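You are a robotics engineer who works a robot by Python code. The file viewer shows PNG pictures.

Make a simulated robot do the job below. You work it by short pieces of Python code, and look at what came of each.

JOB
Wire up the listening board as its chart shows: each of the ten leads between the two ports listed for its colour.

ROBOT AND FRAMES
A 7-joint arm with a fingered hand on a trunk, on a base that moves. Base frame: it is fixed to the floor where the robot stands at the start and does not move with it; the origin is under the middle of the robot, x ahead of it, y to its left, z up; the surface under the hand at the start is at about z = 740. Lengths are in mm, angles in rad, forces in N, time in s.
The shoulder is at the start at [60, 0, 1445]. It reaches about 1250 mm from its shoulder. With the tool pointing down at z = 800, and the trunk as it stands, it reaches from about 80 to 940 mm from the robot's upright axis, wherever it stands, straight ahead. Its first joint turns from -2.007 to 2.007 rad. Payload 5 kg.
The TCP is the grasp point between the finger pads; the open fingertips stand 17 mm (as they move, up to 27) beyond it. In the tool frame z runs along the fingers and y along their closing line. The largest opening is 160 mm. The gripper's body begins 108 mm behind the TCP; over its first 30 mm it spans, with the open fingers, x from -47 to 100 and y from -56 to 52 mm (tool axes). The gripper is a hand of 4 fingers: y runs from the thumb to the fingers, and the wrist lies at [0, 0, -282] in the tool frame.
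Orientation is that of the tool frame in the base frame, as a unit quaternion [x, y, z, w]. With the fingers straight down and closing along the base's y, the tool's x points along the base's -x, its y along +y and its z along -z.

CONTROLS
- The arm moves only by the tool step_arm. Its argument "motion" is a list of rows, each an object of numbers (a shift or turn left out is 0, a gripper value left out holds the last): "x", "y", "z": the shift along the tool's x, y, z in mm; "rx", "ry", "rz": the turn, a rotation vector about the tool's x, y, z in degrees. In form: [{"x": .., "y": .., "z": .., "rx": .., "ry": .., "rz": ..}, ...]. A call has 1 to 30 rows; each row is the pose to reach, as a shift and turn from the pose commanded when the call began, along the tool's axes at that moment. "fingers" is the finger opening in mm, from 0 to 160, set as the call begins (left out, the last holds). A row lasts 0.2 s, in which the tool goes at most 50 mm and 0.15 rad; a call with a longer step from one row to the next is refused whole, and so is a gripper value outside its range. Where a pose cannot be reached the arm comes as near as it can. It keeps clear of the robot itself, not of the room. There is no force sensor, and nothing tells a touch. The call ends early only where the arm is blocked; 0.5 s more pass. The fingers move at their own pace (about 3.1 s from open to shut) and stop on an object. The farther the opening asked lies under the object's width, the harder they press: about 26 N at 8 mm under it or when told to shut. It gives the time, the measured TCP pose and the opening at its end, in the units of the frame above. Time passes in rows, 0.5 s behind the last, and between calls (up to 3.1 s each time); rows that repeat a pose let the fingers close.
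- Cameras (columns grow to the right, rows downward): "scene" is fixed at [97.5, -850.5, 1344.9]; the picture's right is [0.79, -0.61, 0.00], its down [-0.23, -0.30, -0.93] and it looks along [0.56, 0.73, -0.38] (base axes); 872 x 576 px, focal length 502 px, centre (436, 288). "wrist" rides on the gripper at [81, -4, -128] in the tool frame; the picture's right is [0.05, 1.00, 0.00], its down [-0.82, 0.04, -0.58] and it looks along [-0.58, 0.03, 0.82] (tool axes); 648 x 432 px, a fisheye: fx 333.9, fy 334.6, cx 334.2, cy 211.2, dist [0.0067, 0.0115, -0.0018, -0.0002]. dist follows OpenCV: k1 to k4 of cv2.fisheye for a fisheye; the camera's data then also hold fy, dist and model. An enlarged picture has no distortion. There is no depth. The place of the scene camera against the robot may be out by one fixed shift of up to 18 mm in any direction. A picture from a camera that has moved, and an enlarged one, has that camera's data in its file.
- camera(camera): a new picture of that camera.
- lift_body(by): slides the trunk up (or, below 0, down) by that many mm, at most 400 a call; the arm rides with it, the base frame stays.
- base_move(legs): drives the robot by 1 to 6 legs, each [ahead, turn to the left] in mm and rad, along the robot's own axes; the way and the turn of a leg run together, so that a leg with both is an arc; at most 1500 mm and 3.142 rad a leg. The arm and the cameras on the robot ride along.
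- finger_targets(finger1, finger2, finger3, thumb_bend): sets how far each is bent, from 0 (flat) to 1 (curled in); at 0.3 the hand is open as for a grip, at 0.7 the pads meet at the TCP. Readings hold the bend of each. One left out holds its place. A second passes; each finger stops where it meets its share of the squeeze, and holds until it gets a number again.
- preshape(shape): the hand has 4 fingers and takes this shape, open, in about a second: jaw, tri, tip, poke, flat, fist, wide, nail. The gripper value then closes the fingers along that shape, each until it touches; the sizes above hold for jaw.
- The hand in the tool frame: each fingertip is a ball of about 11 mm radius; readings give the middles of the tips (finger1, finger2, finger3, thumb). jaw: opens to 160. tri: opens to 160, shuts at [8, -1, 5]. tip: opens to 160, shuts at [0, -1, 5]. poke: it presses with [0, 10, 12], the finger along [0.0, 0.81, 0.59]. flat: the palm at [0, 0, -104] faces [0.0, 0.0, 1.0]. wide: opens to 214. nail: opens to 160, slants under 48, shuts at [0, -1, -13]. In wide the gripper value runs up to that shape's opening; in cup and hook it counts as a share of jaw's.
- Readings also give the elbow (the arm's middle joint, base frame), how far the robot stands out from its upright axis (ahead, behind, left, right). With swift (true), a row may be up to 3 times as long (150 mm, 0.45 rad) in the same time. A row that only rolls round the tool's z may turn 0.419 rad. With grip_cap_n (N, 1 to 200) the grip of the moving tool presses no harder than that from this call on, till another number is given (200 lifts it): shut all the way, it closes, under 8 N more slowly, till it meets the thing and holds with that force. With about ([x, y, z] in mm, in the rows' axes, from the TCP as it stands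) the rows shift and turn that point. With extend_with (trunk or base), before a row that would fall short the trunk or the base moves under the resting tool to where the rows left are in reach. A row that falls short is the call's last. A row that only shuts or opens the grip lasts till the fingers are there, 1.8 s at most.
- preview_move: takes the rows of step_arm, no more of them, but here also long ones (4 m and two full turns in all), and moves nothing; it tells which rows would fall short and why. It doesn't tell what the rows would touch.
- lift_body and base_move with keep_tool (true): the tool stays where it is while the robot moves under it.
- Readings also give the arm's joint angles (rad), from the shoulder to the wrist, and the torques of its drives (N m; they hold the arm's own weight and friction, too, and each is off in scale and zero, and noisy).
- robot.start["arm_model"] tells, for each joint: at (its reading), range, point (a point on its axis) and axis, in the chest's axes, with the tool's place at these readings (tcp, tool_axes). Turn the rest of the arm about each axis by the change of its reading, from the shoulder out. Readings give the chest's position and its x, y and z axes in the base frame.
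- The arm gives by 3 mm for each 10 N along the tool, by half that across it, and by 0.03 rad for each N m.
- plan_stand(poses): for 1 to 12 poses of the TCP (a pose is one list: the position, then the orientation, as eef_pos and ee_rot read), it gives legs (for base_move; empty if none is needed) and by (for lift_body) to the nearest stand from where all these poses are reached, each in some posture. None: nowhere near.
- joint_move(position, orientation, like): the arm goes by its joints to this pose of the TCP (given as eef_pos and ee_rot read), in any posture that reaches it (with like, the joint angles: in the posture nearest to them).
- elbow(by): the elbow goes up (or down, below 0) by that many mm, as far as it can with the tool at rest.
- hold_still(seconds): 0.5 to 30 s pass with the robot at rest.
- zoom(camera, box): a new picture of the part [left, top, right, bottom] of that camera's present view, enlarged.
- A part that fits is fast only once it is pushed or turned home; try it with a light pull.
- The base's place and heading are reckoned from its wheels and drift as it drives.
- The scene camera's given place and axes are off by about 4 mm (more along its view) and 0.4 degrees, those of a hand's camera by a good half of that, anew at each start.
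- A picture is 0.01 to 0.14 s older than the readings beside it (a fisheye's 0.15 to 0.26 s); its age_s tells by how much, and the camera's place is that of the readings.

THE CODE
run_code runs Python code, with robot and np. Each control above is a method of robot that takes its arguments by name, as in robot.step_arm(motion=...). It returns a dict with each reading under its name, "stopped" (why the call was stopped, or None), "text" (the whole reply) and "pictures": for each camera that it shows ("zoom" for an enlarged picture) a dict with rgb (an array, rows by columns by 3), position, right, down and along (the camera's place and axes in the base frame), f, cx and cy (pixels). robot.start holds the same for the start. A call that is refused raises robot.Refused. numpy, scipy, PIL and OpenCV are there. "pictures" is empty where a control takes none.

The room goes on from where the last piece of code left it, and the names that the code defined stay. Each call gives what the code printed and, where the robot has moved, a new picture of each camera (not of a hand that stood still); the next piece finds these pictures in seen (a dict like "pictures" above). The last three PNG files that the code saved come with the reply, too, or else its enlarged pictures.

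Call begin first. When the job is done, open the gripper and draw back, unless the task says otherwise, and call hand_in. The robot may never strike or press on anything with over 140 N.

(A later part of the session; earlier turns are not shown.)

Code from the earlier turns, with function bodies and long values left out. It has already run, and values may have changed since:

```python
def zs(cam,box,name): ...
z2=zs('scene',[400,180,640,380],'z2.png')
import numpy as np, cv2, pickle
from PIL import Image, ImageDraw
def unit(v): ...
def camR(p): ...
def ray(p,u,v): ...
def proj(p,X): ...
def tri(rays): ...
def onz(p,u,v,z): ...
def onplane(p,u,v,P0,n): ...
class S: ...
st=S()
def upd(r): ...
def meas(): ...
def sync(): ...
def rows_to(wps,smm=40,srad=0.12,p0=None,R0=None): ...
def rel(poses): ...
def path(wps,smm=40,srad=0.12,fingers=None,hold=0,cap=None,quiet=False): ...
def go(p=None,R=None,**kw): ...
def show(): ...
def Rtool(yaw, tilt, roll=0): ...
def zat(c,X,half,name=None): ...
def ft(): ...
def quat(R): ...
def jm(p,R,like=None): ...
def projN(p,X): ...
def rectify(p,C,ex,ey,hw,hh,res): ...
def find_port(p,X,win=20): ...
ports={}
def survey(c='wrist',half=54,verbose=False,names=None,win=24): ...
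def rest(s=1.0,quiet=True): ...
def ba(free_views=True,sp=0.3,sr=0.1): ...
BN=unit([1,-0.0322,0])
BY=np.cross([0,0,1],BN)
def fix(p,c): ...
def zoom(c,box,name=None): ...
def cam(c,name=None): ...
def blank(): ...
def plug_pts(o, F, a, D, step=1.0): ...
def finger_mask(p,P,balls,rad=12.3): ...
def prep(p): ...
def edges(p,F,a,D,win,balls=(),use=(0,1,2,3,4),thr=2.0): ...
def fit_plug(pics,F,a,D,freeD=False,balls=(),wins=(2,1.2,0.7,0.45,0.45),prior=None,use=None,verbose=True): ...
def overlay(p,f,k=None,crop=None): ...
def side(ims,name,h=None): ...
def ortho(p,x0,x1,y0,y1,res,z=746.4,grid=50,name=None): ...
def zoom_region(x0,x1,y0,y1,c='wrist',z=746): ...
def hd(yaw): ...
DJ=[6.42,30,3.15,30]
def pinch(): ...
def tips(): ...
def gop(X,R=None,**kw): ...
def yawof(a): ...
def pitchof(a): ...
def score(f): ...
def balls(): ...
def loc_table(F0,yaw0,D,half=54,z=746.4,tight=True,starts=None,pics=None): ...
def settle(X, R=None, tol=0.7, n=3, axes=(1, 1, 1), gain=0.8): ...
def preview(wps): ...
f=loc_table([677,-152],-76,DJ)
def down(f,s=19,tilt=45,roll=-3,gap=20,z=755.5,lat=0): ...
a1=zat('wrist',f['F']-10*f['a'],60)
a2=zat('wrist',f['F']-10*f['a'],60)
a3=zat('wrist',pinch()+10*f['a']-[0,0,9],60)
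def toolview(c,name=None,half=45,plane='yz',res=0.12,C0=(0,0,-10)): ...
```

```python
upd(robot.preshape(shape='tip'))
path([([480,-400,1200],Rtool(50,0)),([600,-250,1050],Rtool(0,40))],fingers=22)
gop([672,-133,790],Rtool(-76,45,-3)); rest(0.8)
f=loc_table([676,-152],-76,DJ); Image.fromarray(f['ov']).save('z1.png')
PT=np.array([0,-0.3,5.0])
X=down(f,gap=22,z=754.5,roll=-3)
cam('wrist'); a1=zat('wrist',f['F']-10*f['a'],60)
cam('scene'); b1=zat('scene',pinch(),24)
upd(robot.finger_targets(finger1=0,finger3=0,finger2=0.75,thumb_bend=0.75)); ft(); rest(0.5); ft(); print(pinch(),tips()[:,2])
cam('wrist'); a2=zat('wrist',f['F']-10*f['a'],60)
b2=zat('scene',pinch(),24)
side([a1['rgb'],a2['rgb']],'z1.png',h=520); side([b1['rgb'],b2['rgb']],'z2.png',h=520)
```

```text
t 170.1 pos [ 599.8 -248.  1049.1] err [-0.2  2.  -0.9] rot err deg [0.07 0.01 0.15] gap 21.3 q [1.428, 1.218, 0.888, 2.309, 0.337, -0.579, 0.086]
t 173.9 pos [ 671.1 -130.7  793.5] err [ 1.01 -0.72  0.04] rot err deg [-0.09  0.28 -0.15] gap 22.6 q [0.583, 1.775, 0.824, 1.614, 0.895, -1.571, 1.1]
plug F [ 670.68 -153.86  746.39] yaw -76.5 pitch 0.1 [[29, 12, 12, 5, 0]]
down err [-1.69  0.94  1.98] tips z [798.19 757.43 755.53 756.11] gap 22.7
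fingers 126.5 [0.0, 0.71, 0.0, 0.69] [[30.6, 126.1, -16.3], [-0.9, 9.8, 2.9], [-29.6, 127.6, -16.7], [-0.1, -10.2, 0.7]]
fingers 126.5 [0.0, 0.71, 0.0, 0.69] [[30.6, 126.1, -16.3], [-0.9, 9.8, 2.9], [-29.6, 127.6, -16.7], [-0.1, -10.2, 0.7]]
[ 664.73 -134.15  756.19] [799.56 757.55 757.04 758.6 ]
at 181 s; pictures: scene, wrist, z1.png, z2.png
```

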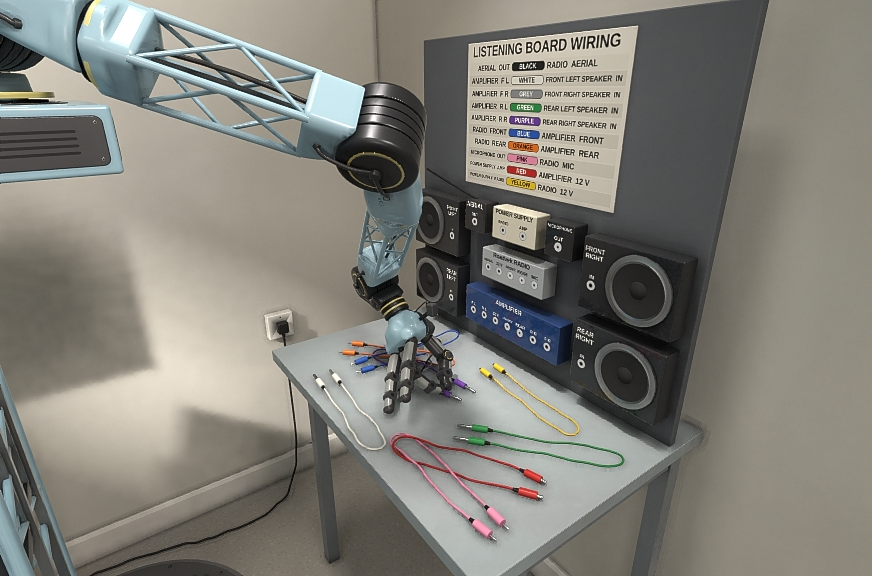

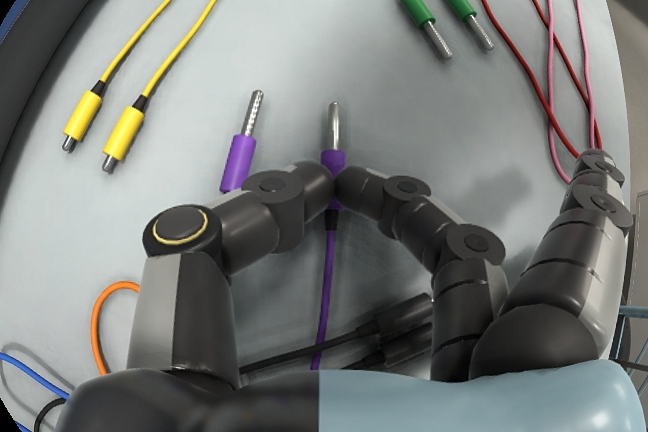

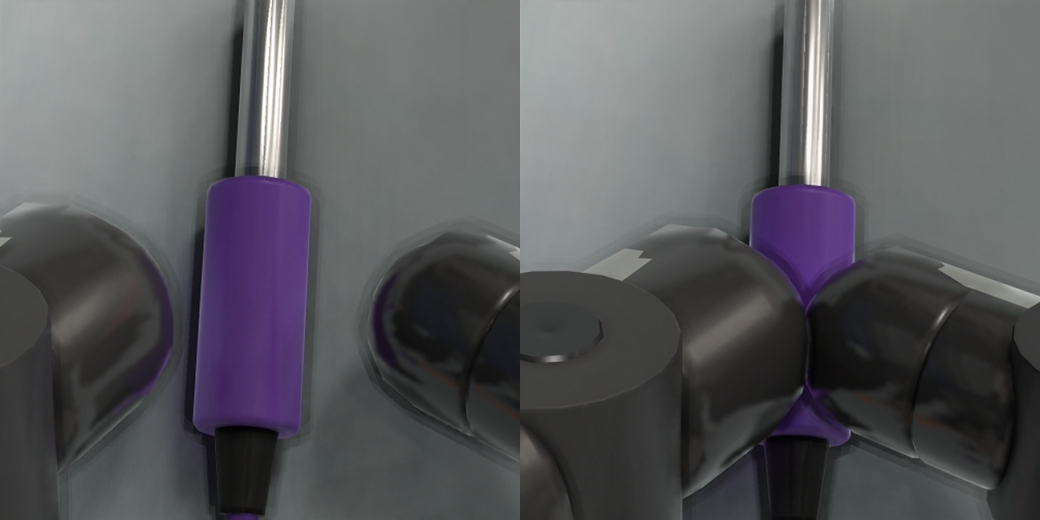

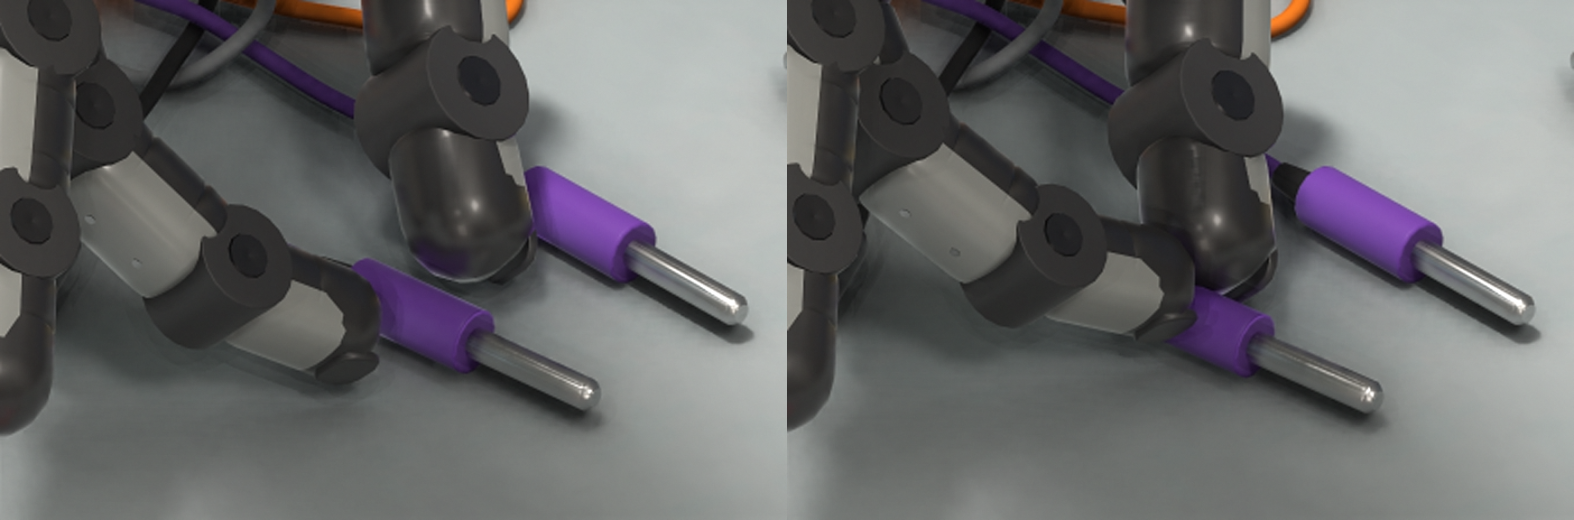

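```python
go(st.p+[0,0,15],smm=4); rest(0.6); ft()
cam('wrist'); a3=zat('wrist',pinch()+10*f['a']-[0,0,9],60)
b3=zat('scene',pinch(),24)
side([a3['rgb'],b3['rgb']],'z1.png',h=520)
```

```text
t 182.2 pos [ 663.9 -131.1  774.7] err [-0.47  0.66  1.03] rot err deg [-0.07 -0.17  0.11] gap 123.4 q [0.581, 1.806, 0.813, 1.588, 0.873, -1.562, 1.114]
fingers 123.4 [0.0, 0.72, 0.0, 0.71] [[30.6, 126.1, -16.3], [0.3, 7.5, 1.7], [-29.6, 127.6, -16.7], [0.2, -8.1, 0.3]]
at 183 s; pictures: scene, wrist, z1.png
```

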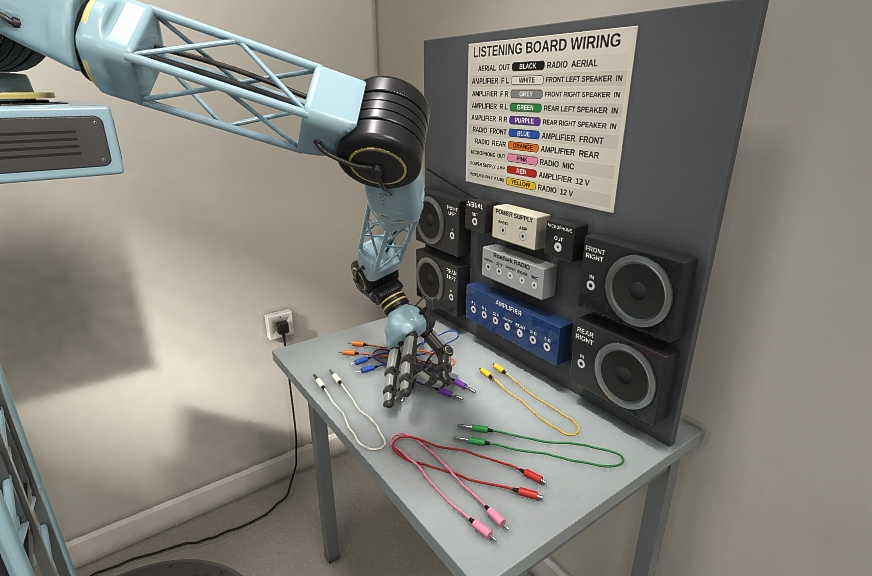

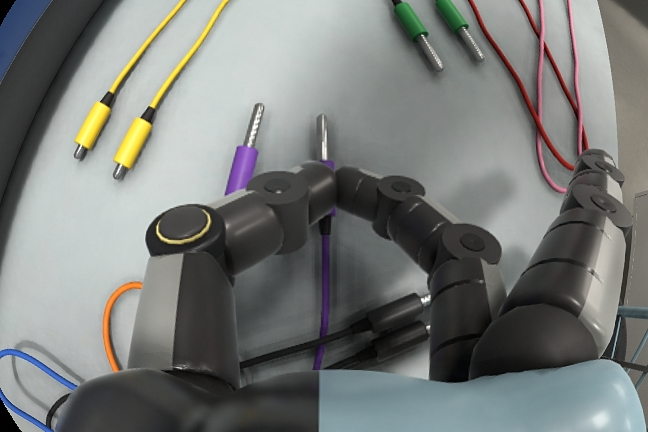

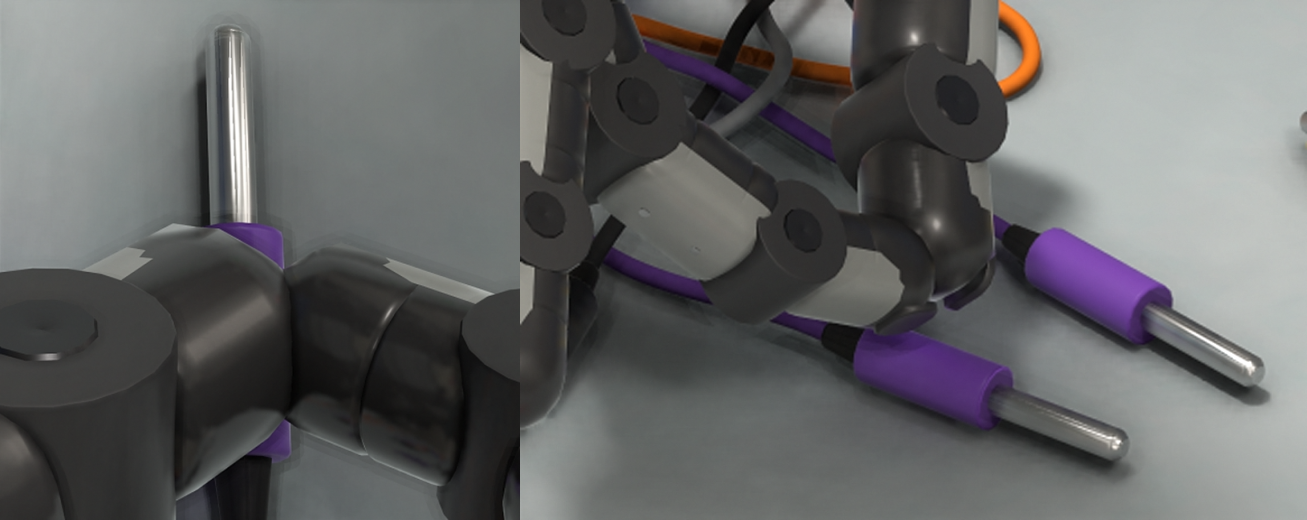

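```python
go(fingers=25,hold=3,quiet=True)
gop([640,-160,860],Rtool(-76,30,0))
r=upd(robot.elbow(by=200)); show(); print(st.last['elbow'])
upd(robot.preshape(shape='nail'))
PTn=np.array([0,-0.5,-12.0]); PT=PTn
gop([668,-137,800],Rtool(-76,0,0),fingers=23,hold=6); rest(1.5); ft()
f=loc_table([673,-153],-72,DJ); Image.fromarray(f['ov']).save('z1.png')
```

```text
t 185.4 pos [ 640.1 -157.4  861.6] err [ 1.    0.25 -2.73] rot err deg [ 0.14 -0.12 -0.09] gap 24.4 q [0.841, 1.627, 0.911, 1.887, 0.955, -1.407, 1.037]
t 188.5 pos [ 639.9 -157.9  861.4] err [ 0.8  -0.25 -2.93] rot err deg [ 0.14 -0.12 -0.09] gap 24.4 q [0.143, 1.229, 0.112, 1.881, 1.314, -0.613, 1.457]
[539.8, -62.1, 1563.5]
t 192.1 pos [ 667.8 -138.   788. ] err [ 0.29 -0.88  0.  ] rot err deg [0.07 0.09 0.06] gap 28.0 q [0.548, 1.389, 0.401, 1.63, 1.887, -0.417, 0.508]
nail 23.5 [0.01, 0.7, 0.01, 0.55] [[29.3, 124.6, -15.6], [-0.4, 22.6, -11.7], [-30.0, 123.8, -14.0], [0.4, -23.9, -13.9]]
plug F [ 671.55 -153.93  746.42] yaw -72.8 pitch 1.5 [[48, 30, 6, 13, 0]]
at 194 s; pictures: scene, wrist, z1.png
```

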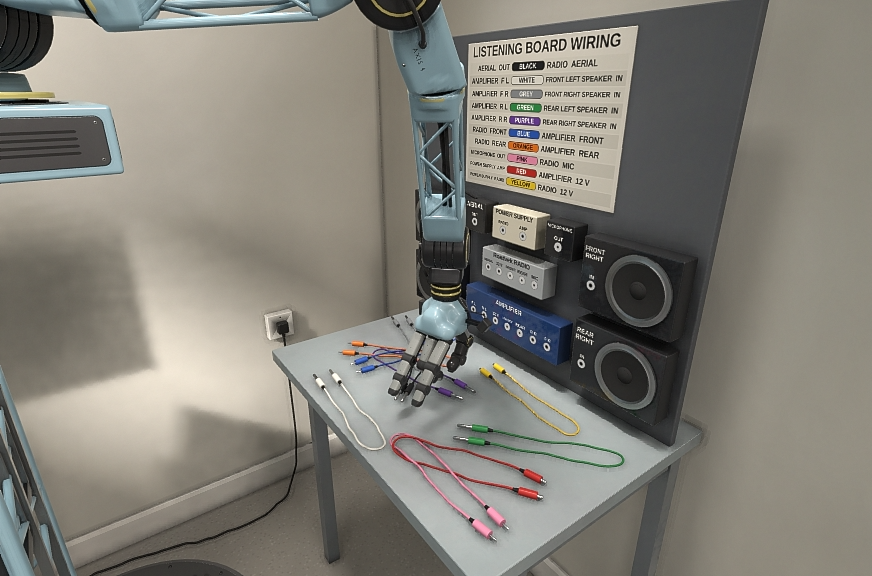

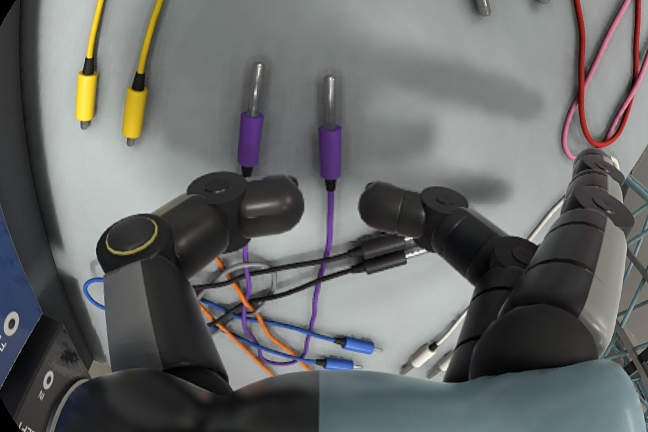

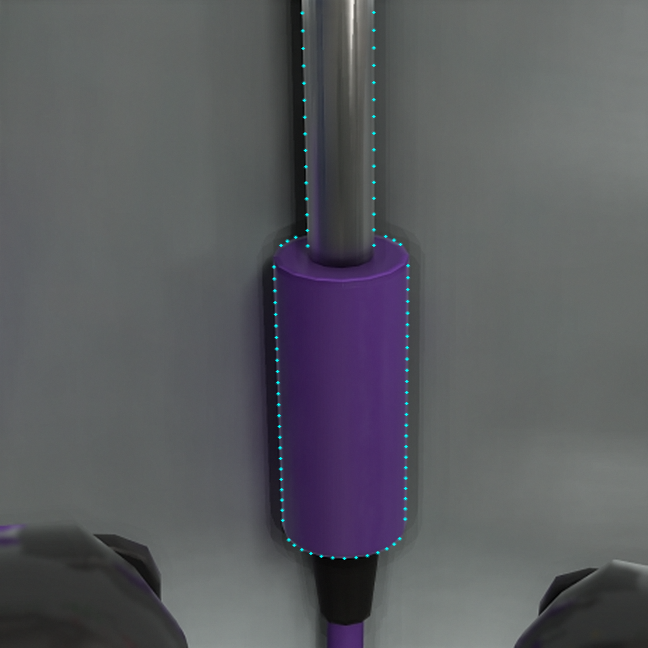

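```python
PTt=np.array([0,-0.3,5.0])
def shape(s,g,wait=True):
    global PT
    if st.last['shape']!=s: upd(robot.preshape(shape=s))
    PT=PTn if s=='nail' else PTt
    if g is not None:
        go(fingers=g,quiet=True)
        for i in range(4):
            if abs(st.last['finger_gap']-g)<2.5: break
            go(fingers=g,quiet=True)
go(st.p+[0,0,25],quiet=True)
shape('tip',20)
a=f['a']*[1,1,0]; n=np.cross([0,0,1],a); X=f['F']-15*a
gop([X[0],X[1],775],Rtool(yawof(a),0),quiet=True); rest(.5)
gop([X[0],X[1],759]+n*6,smm=5); print(tips()[:,2])
go(st.p+n*4,quiet=True)
go(fingers=60,hold=3,quiet=True); go(st.p+n*12,smm=4,quiet=True)
go(st.p+[0,0,45],quiet=True)
shape('nail',23)
gop([X[0],X[1],790],quiet=True); rest(1); ft()
f=loc_table(f['F'],yawof(a),DJ); Image.fromarray(f['ov']).save('z1.png')
```

```text
t 200.7 pos [ 672.5 -138.   764.6] err [-0.04 -0.08  0.6 ] rot err deg [-0.02  0.16  0.07] gap 20.7 q [0.55, 1.442, 0.414, 1.576, 1.874, -0.433, 0.445]
[780.14 758.75 780.16 759.84]
nail 22.9 [0.01, 0.7, 0.01, 0.55] [[29.6, 125.5, -15.4], [0.3, 20.1, -11.9], [-30.0, 124.7, -15.0], [0.1, -25.7, -13.6]]
plug F [ 673.05 -153.32  746.42] yaw -72.9 pitch 1.1 [[48, 29, 6, 12, 0]]
at 210 s; pictures: scene, wrist, z1.png
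```

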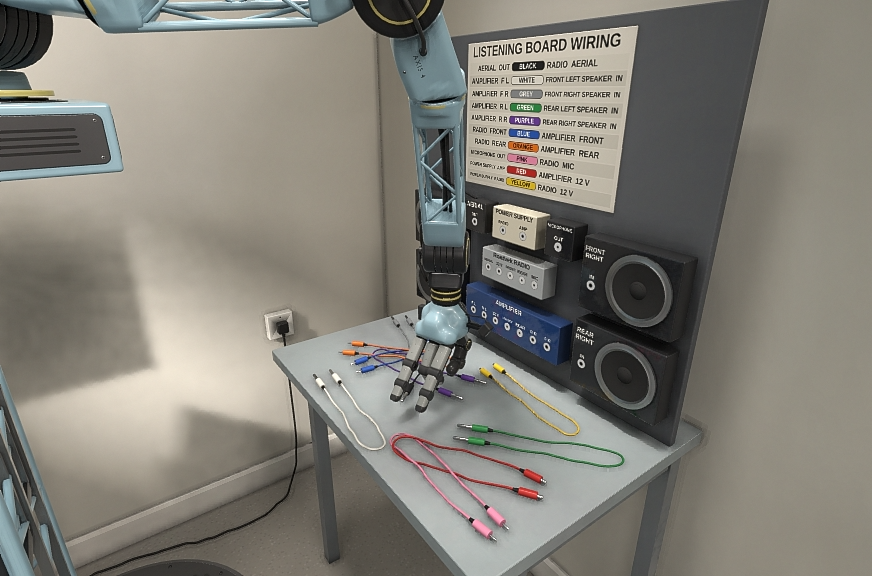

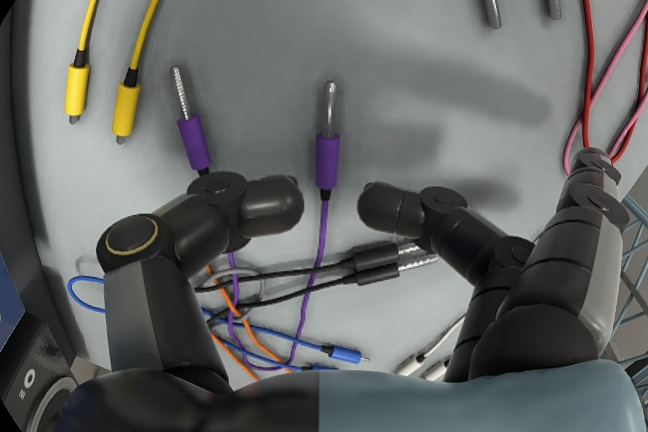

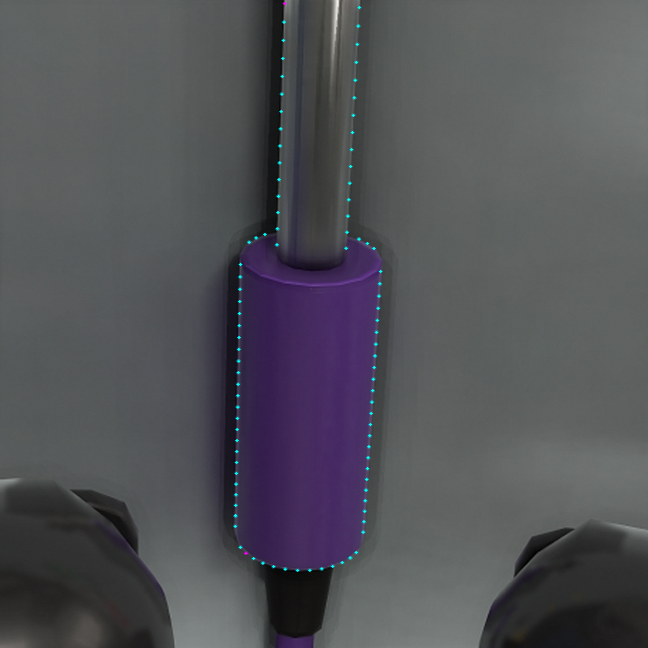

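```python
X=down(f,s=17,tilt=0,roll=0,gap=23,z=751.5)
cam('wrist'); a1=zat('wrist',f['F']-10*f['a'],60)
cam('scene'); b1=zat('scene',pinch(),24)
go(fingers=0,cap=5,hold=3); rest(0.5); ft(); print(pinch(),tips()[:,2])
cam('wrist'); a2=zat('wrist',f['F']-10*f['a'],60)
b2=zat('scene',pinch(),24)
go(st.p+[0,0,32],smm=8); rest(0.6); ft()
cam('wrist'); a3=zat('wrist',pinch()+7*f['a']-[0,0,6],60)
b3=zat('scene',pinch(),24)
side([a1['rgb'],a2['rgb'],a3['rgb']],'z1.png',h=520); side([b2['rgb'],b3['rgb']],'z2.png',h=520)
```

```text
down err [ 2.56 -0.49 -0.9 ] tips z [754.1  750.52 753.8  753.37] gap 23.1
t 216.1 pos [ 667.3 -137.9  739.4] err [-0.94 -0.51  0.38] rot err deg [-0.21  0.87  0.1 ] gap 7.3 q [0.539, 1.491, 0.403, 1.536, 1.871, -0.433, 0.44]
nail 6.9 [0.11, 0.73, 0.12, 0.59] [[30.1, 114.3, -6.4], [0.6, 13.1, -11.9], [-29.8, 112.9, -5.9], [0.4, -17.2, -13.7]]
[ 667.12 -137.16  752.79] [749.7  752.98 749.11 754.13]
t 217.9 pos [ 669.1 -136.6  770.4] err [ 0.86  0.79 -0.62] rot err deg [ 0.09 -0.07  0.1 ] gap 0.1 q [0.548, 1.431, 0.408, 1.593, 1.862, -0.424, 0.463]
nail 0.1 [0.11, 0.75, 0.1, 0.84] [[29.8, 112.0, -4.2], [0.3, 6.6, -10.5], [-30.1, 116.7, -7.8], [0.1, -11.1, -13.8]]
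at 218 s; pictures: scene, wrist, z1.png, z2.png
```

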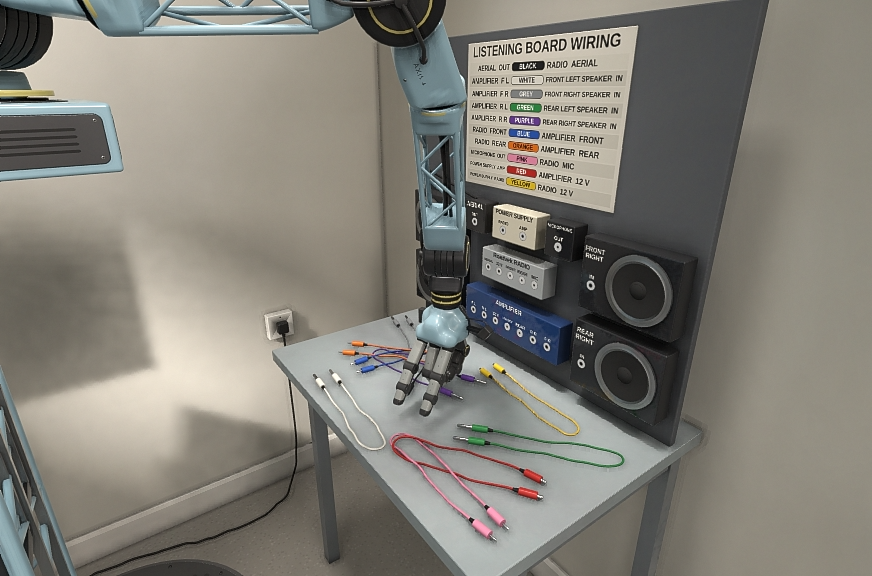

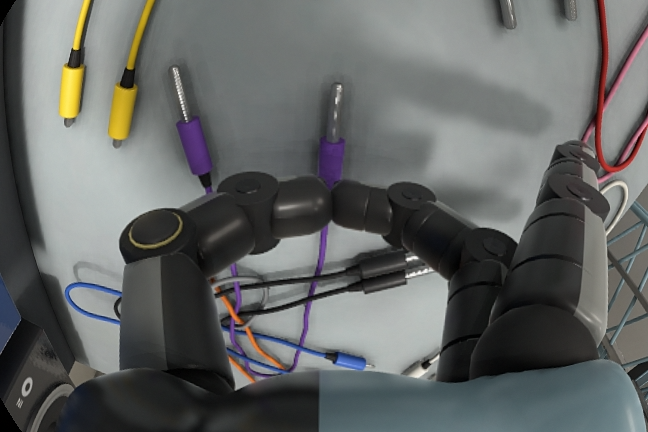

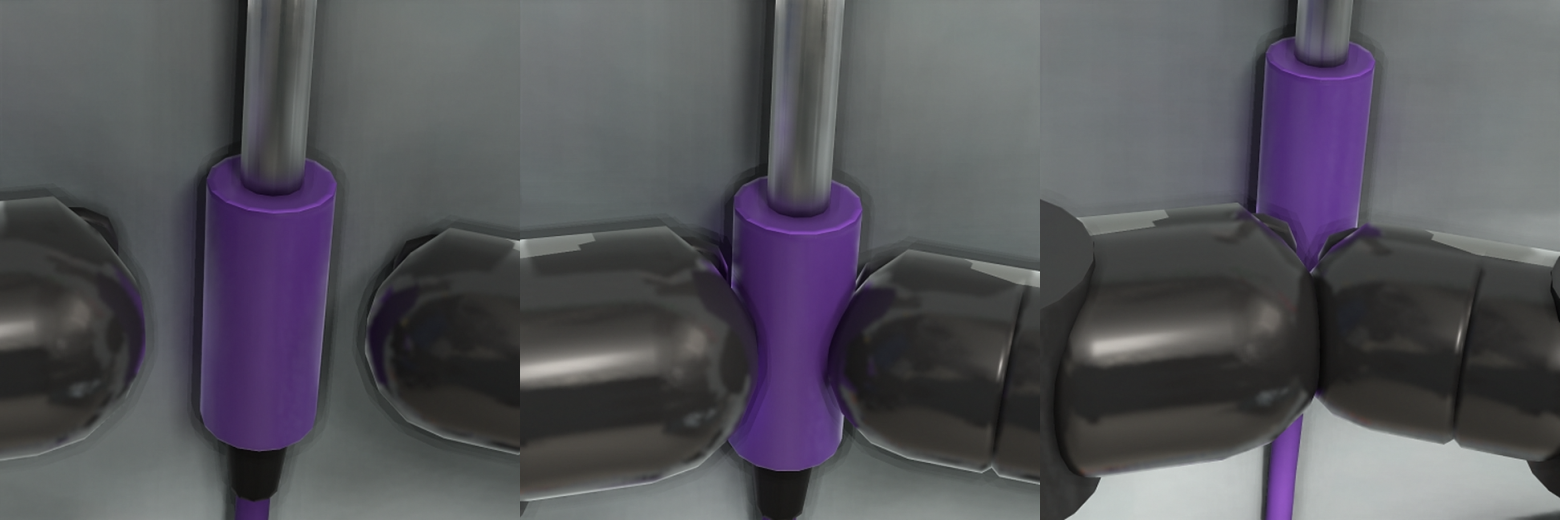

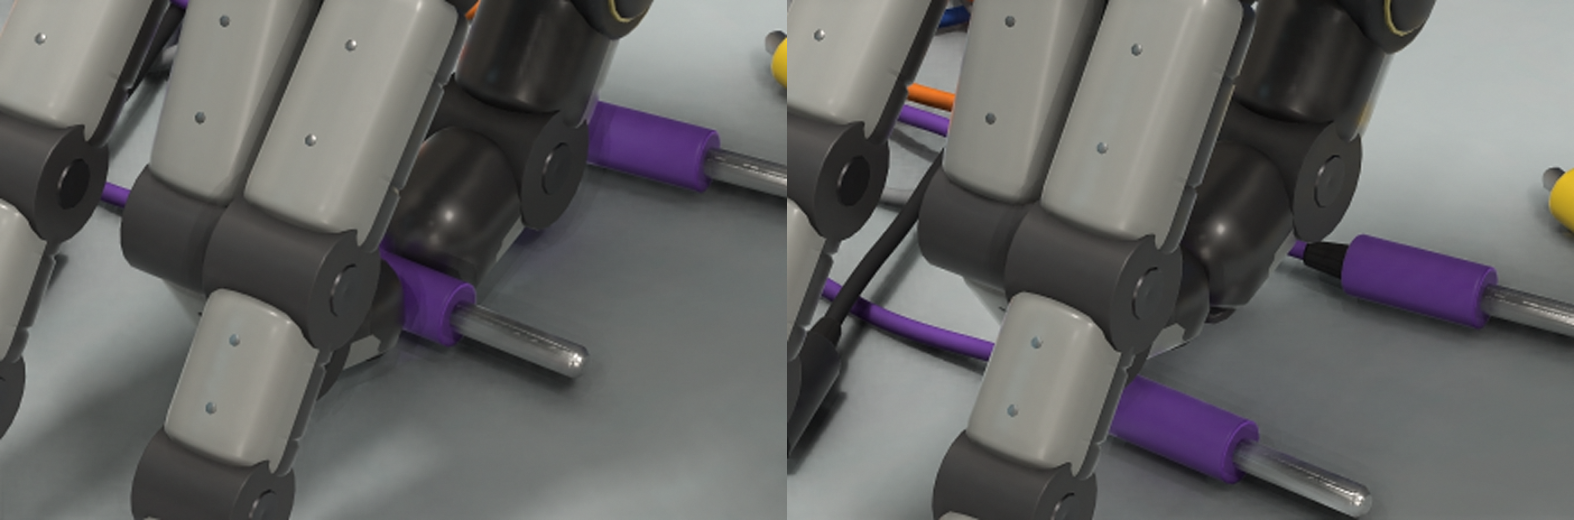

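```python
go(st.p+[0,0,20],quiet=True)
for g in (20,3,2,1,0.3,20):
    go(fingers=g,cap=200,hold=6,quiet=True); rest(1); print(g,end=' '); ft()
go(fingers=23,quiet=True); rest(1)
f=loc_table(f['F'],yawof(f['a']),DJ); Image.fromarray(f['ov']).save('z1.png')
```

```text
20 nail 17.6 [0.02, 0.71, 0.01, 0.55] [[30.6, 124.8, -14.9], [-0.2, 20.3, -12.3], [-29.7, 123.8, -14.9], [0.2, -21.7, -13.9]]
3 nail 0.3 [0.27, 0.76, 0.27, 0.86] [[30.1, 94.1, 5.3], [-0.3, 6.2, -12.7], [-30.4, 93.6, 4.8], [-0.1, -10.4, -15.4]]
2 nail 0.3 [0.27, 0.76, 0.27, 0.86] [[30.1, 94.1, 5.3], [-0.3, 6.2, -12.7], [-30.4, 93.6, 4.8], [-0.1, -10.4, -15.4]]
1 nail 0.3 [0.27, 0.76, 0.28, 0.86] [[30.1, 94.1, 5.3], [-0.3, 6.2, -12.7], [-30.4, 93.6, 4.8], [-0.1, -10.4, -15.4]]
0.3 nail 0.3 [0.27, 0.76, 0.28, 0.86] [[30.1, 94.1, 5.3], [-0.3, 6.2, -12.7], [-30.4, 93.6, 4.8], [-0.1, -10.4, -15.4]]
20 nail 19.9 [0.01, 0.71, 0.02, 0.55] [[29.3, 124.9, -15.1], [-0.6, 20.4, -12.2], [-29.8, 122.1, -12.9], [0.8, -23.1, -14.0]]
plug F [ 672.57 -152.84  746.42] yaw -74.5 pitch 1.6 [[48, 32, 6, 13, 0]]
at 248 s; pictures: scene, wrist, z1.png
```

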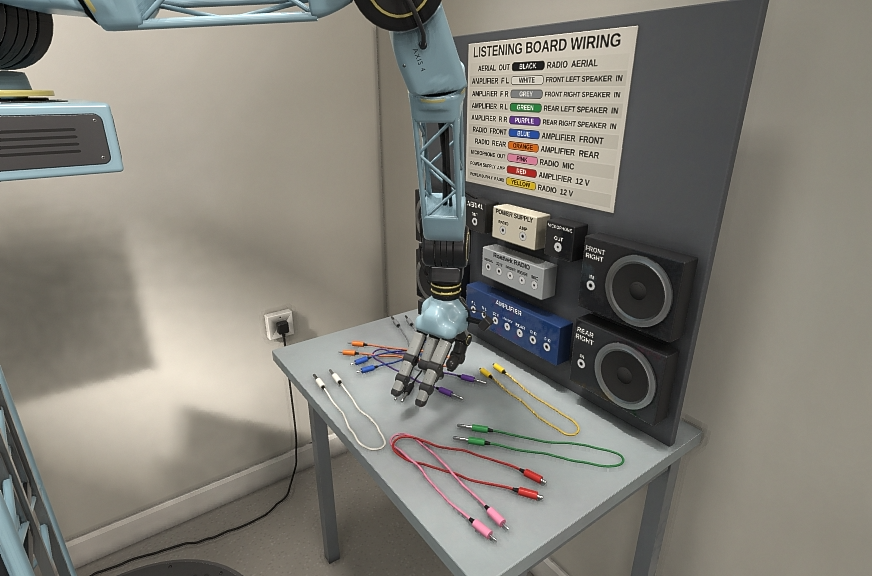

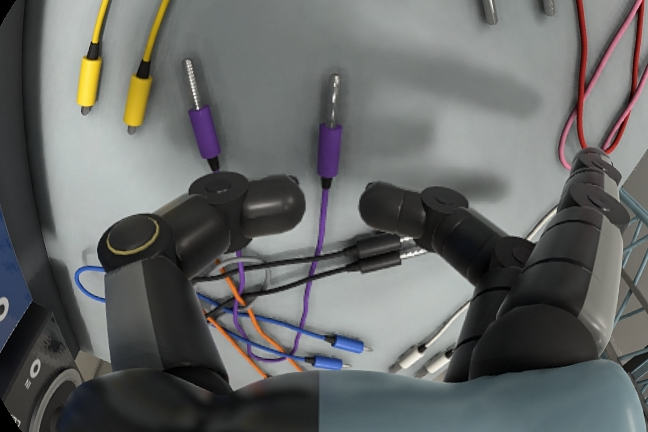

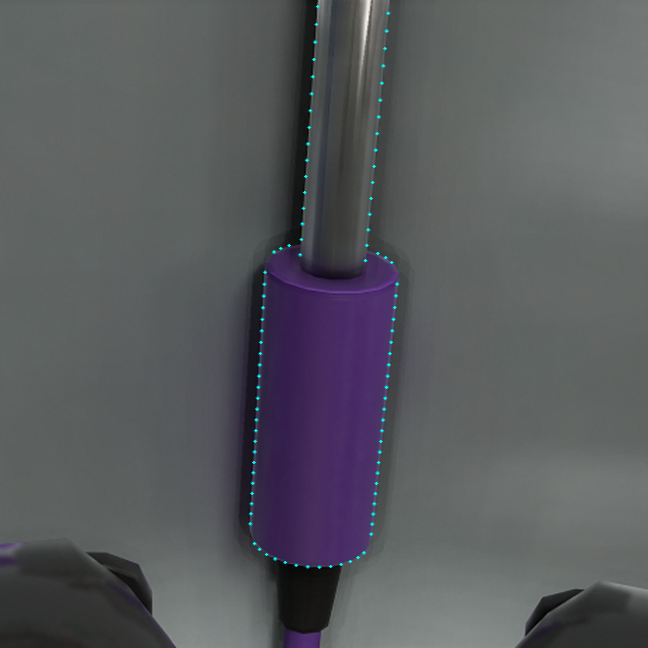

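```python
def snap(X,hw=60,hs=22):
    cam('wrist'); cam('scene'); return zat('wrist',X,hw),zat('scene',X,hs)
X=down(f,s=17,tilt=0,roll=-5,gap=21,z=750.5,lat=0)
for i in range(3):
    go(fingers=0,cap=200,quiet=True); ft(); print(st.last['t'],pinch(),tips()[:,2])
a2,b2=snap(f['F']-10*f['a'])
go(st.p+[0,0,16],smm=8,quiet=True); ft()
go(st.p+[0,0,16],smm=8,quiet=True); rest(0.6); ft()
a3,b3=snap(pinch()+7*f['a']-[0,0,6])
side([a2['rgb'],a3['rgb']],'z1.png',h=520); side([b2['rgb'],b3['rgb']],'z2.png',h=520)
```

```text
down err [-1.6   0.25  1.32] tips z [765.29 753.58 759.96 751.92] gap 21.6
nail 5.5 [0.11, 0.74, 0.11, 0.87] [[30.8, 113.7, -5.9], [-0.7, 10.9, -13.8], [-29.9, 113.1, -5.1], [-0.4, -15.6, -14.3]]
255.8 [ 667.97 -139.    750.61] [754.3  753.38 753.46 751.61]
nail 4.5 [0.19, 0.74, 0.2, 0.87] [[29.8, 103.3, 0.4], [0.2, 11.0, -12.5], [-30.5, 102.5, -0.2], [-0.4, -15.6, -14.3]]
256.5 [ 666.37 -138.09  752.2 ] [749.57 753.78 750.16 753.07]
nail 4.5 [0.21, 0.74, 0.22, 0.87] [[30.2, 102.2, 1.2], [0.2, 11.0, -12.5], [-29.5, 101.0, 1.1], [-0.4, -15.6, -14.3]]
257.2 [ 666.32 -137.96  752.49] [749.43 754.12 749.44 753.3 ]
nail 4.5 [0.27, 0.74, 0.27, 0.87] [[29.7, 94.3, 4.0], [0.2, 11.0, -12.5], [-29.6, 94.8, 3.5], [-0.4, -15.6, -14.3]]
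nail 4.4 [0.27, 0.74, 0.27, 0.87] [[29.7, 94.3, 4.0], [0.2, 11.0, -12.5], [-29.6, 94.8, 3.5], [-0.4, -15.6, -14.3]]
at 259 s; pictures: scene, wrist, z1.png, z2.png
```

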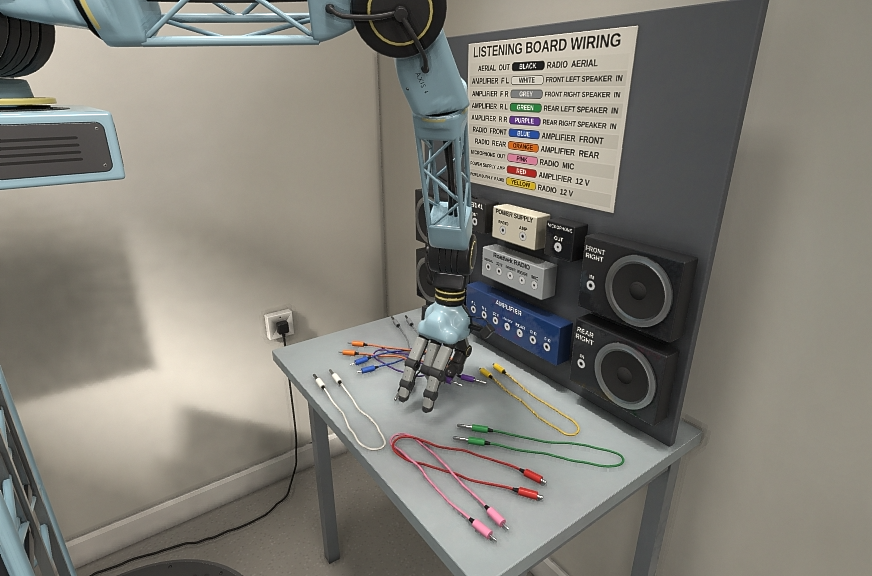

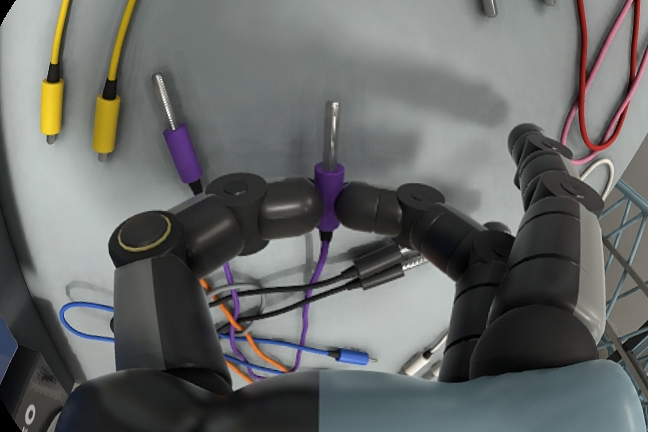

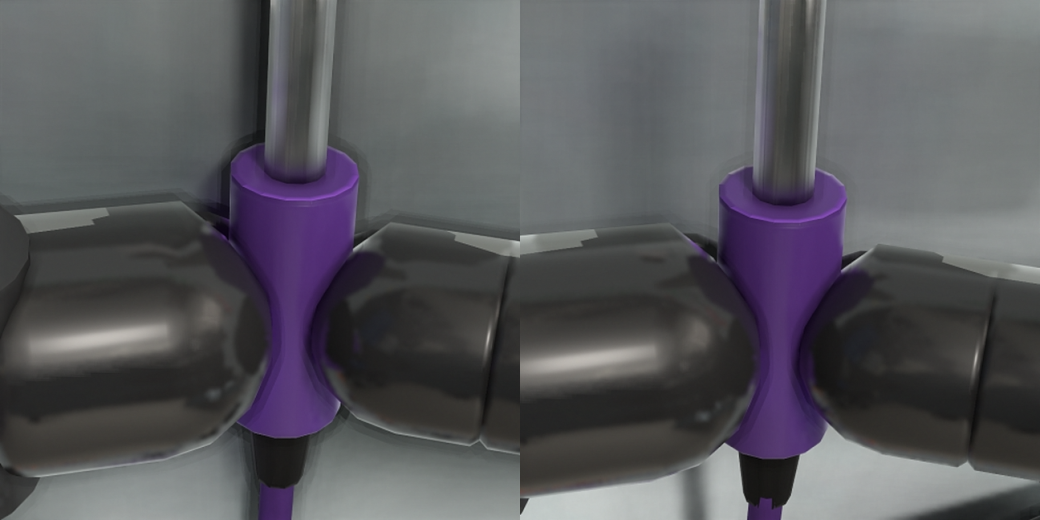

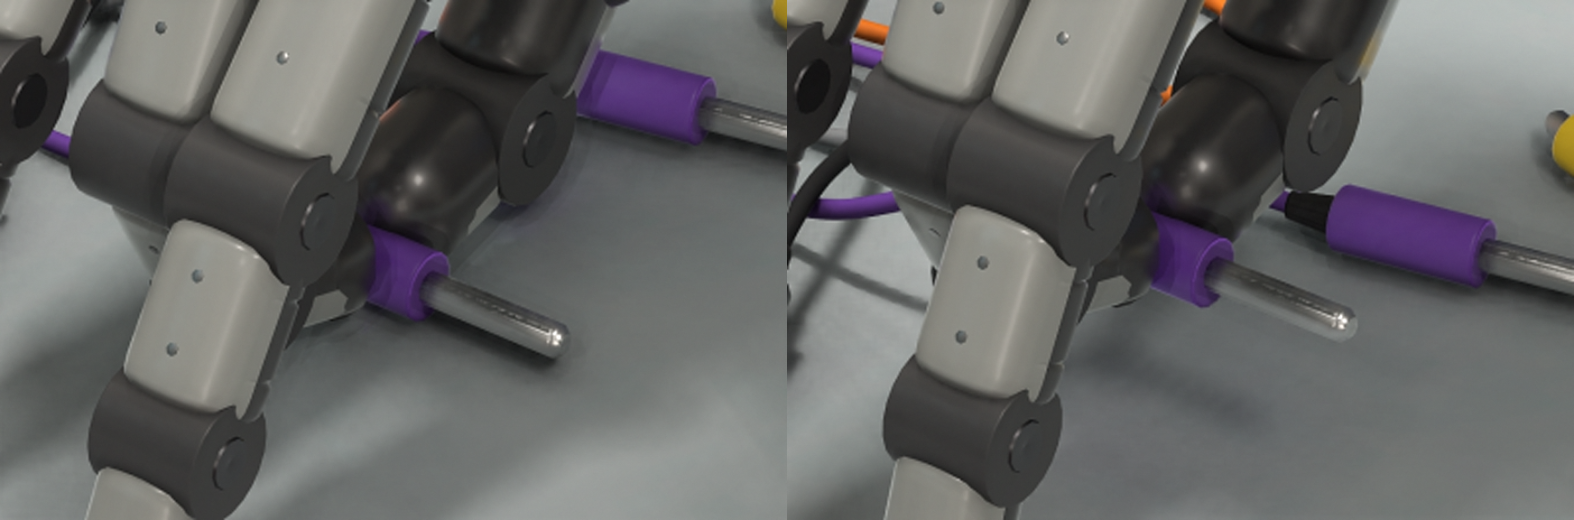

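```python
def inhand(Ft,at,D,scene=True,starts=((0,0,0),),wins=(2,1.2,0.7,0.45,0.45),name=None,hw=56,hs=22,quiet=False):
    p,R=meas(); F0=p+R@np.array(Ft,float); a0=R@unit(at)
    C=F0+a0*(D[3]-22)/2
    cam('wrist'); pics=[zat('wrist',C,hw)]
    if scene: cam('scene'); pics.append(zat('scene',C,hs))
    best=None
    for d in starts:
        f=fit_plug(pics,F0+R@np.array(d,float),a0,D,balls=balls(),wins=wins,verbose=False)
        if best is None or score(f)>score(best): best=f
    f=best; f['Ft']=R.T@(f['F']-p); f['at']=R.T@f['a']; f['pics']=pics
    if not quiet: print('in hand F',f['Ft'],'alpha %.1f side %.1f'%(np.degrees(np.arctan2(f['at'][2],f['at'][0])),np.degrees(np.arcsin(f['at'][1]))),f['inl'],'gap',st.last['finger_gap'])
    if name: side([overlay(p_,f,i) for i,p_ in enumerate(pics)],name,h=576)
    return f
h=inhand([17,-1,-6],[1,0,0],DJ,name='z1.png',starts=[(0,0,0),(0,0,2),(0,0,-2),(2,0,0),(-2,0,0)])
rest(10); ft()
h=inhand(h['Ft'],h['at'],DJ)
```

```text
in hand F [15.46 -1.16 -6.15] alpha 0.2 side 0.2 [[11, 36, 5, 0, 0], [12, 22, 0, 0, 0]] gap 4.4
nail 4.4 [0.27, 0.74, 0.27, 0.87] [[29.7, 94.3, 4.0], [0.2, 11.0, -12.5], [-29.6, 94.8, 3.5], [-0.4, -15.6, -14.3]]
in hand F [14.24 -1.22 -6.12] alpha 0.2 side 0.1 [[9, 36, 0, 0, 0], [10, 23, 6, 0, 3]] gap 4.4
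at 269 s; pictures: scene, wrist, z1.png
```

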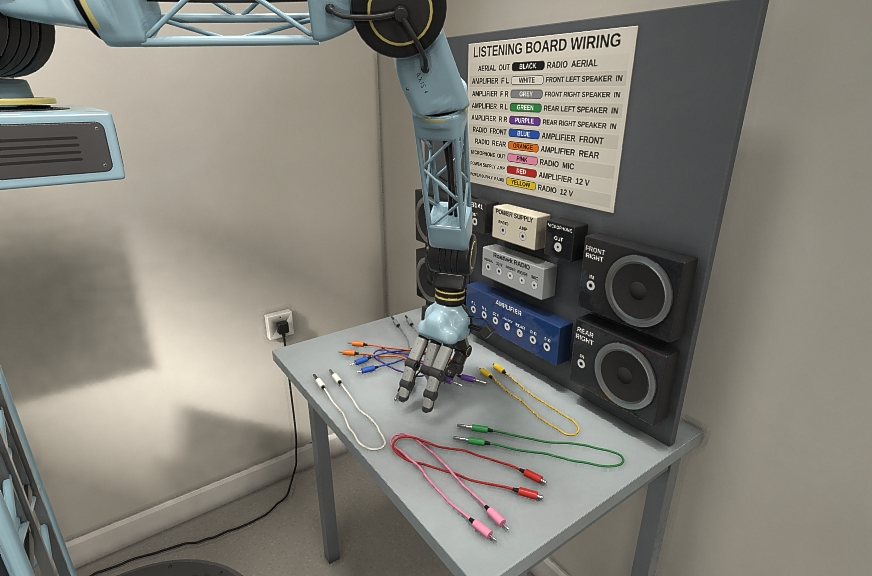

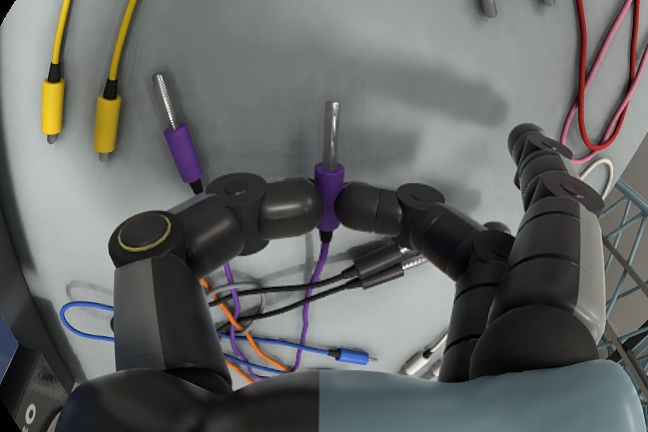

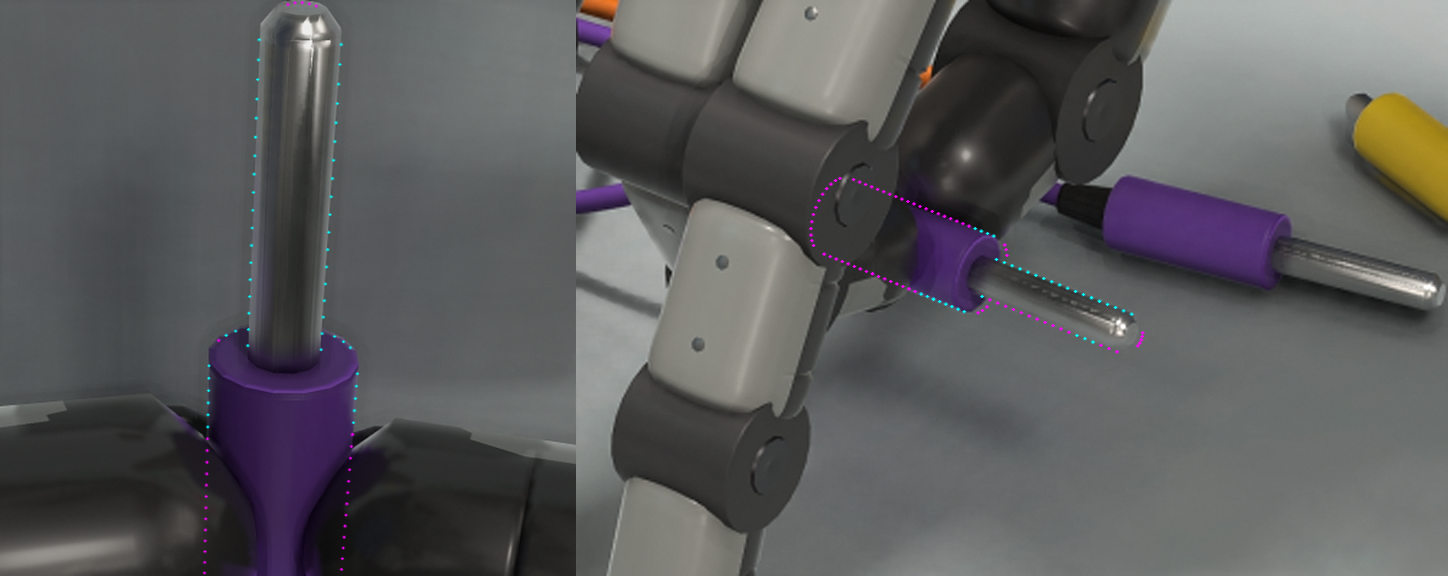

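```python
upd(robot.finger_targets(finger1=0,finger3=0)); ft(); rest(1.5); ft()
h=inhand(h['Ft'],h['at'],DJ,name='z1.png')
P0=ports['aFRONT'].copy()
def facemap(p,name,depth=0,res=0.7):
    C=P0+[0,0,100]+BN*depth
    im,G=rectify(p,C,-BY,[0,0,-1],400,220,res); im=np.ascontiguousarray(np.clip(im*1.5,0,255).astype(np.uint8))
    for u in range(-400,401,50):
        for v in range(-100,321,50):
            cv2.drawMarker(im,(int((u+400)/res),int((320-v)/res)),(255,255,0),cv2.MARKER_CROSS,5,1)
        cv2.putText(im,str(u),(int((u+400)/res)-12,12),0,0.4,(255,255,0),1)
    for v in range(-100,321,50): cv2.putText(im,str(v),(0,int((320-v)/res)),0,0.4,(255,255,0),1)
    Image.fromarray(im).save(name)
facemap(fix(z2,'scene'),'z2.png')
z2f=fix(z2,'scene')
# box depth: where the side's back edge meets the board
for n,(a_,b_) in dict(amp=((545,533),(580,517)),radio=((498,345),(535,330)),mic=((585,236),(624,224))).items():
    A=onplane(z2f,*a_,P0,BN); B=onplane(z2f,*b_,A,BY); print(n,(A-P0)@-BY,A[2]-P0[2],'depth',(B-P0)@BN,B[2]-P0[2])
```

```text
fingers 127.8 [0.03, 0.74, 0.03, 0.87] [[30.1, 124.1, -14.0], [0.2, 11.0, -12.5], [-30.0, 123.5, -13.9], [-0.4, -15.6, -14.3]]
fingers 129.0 [0.01, 0.74, 0.01, 0.87] [[30.1, 125.3, -15.2], [0.2, 11.0, -12.5], [-30.1, 125.5, -14.7], [-0.4, -15.6, -14.3]]
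in hand F [14.19 -1.24 -6.09] alpha 0.2 side 0.1 [[9, 36, 0, 0, 0], [10, 24, 6, 0, 3]] gap 129.0
amp 154.11188946006024 -27.692145669531442 depth 37.79933680232371 -27.194997836604898
radio 95.6142446131223 99.24117592260734 depth 38.65665523690307 101.57348264752477
mic 162.2802024301333 199.87887678188395 depth 39.42944145294094 200.59191968432538
at 272 s; pictures: scene, wrist, z1.png, z2.png
```

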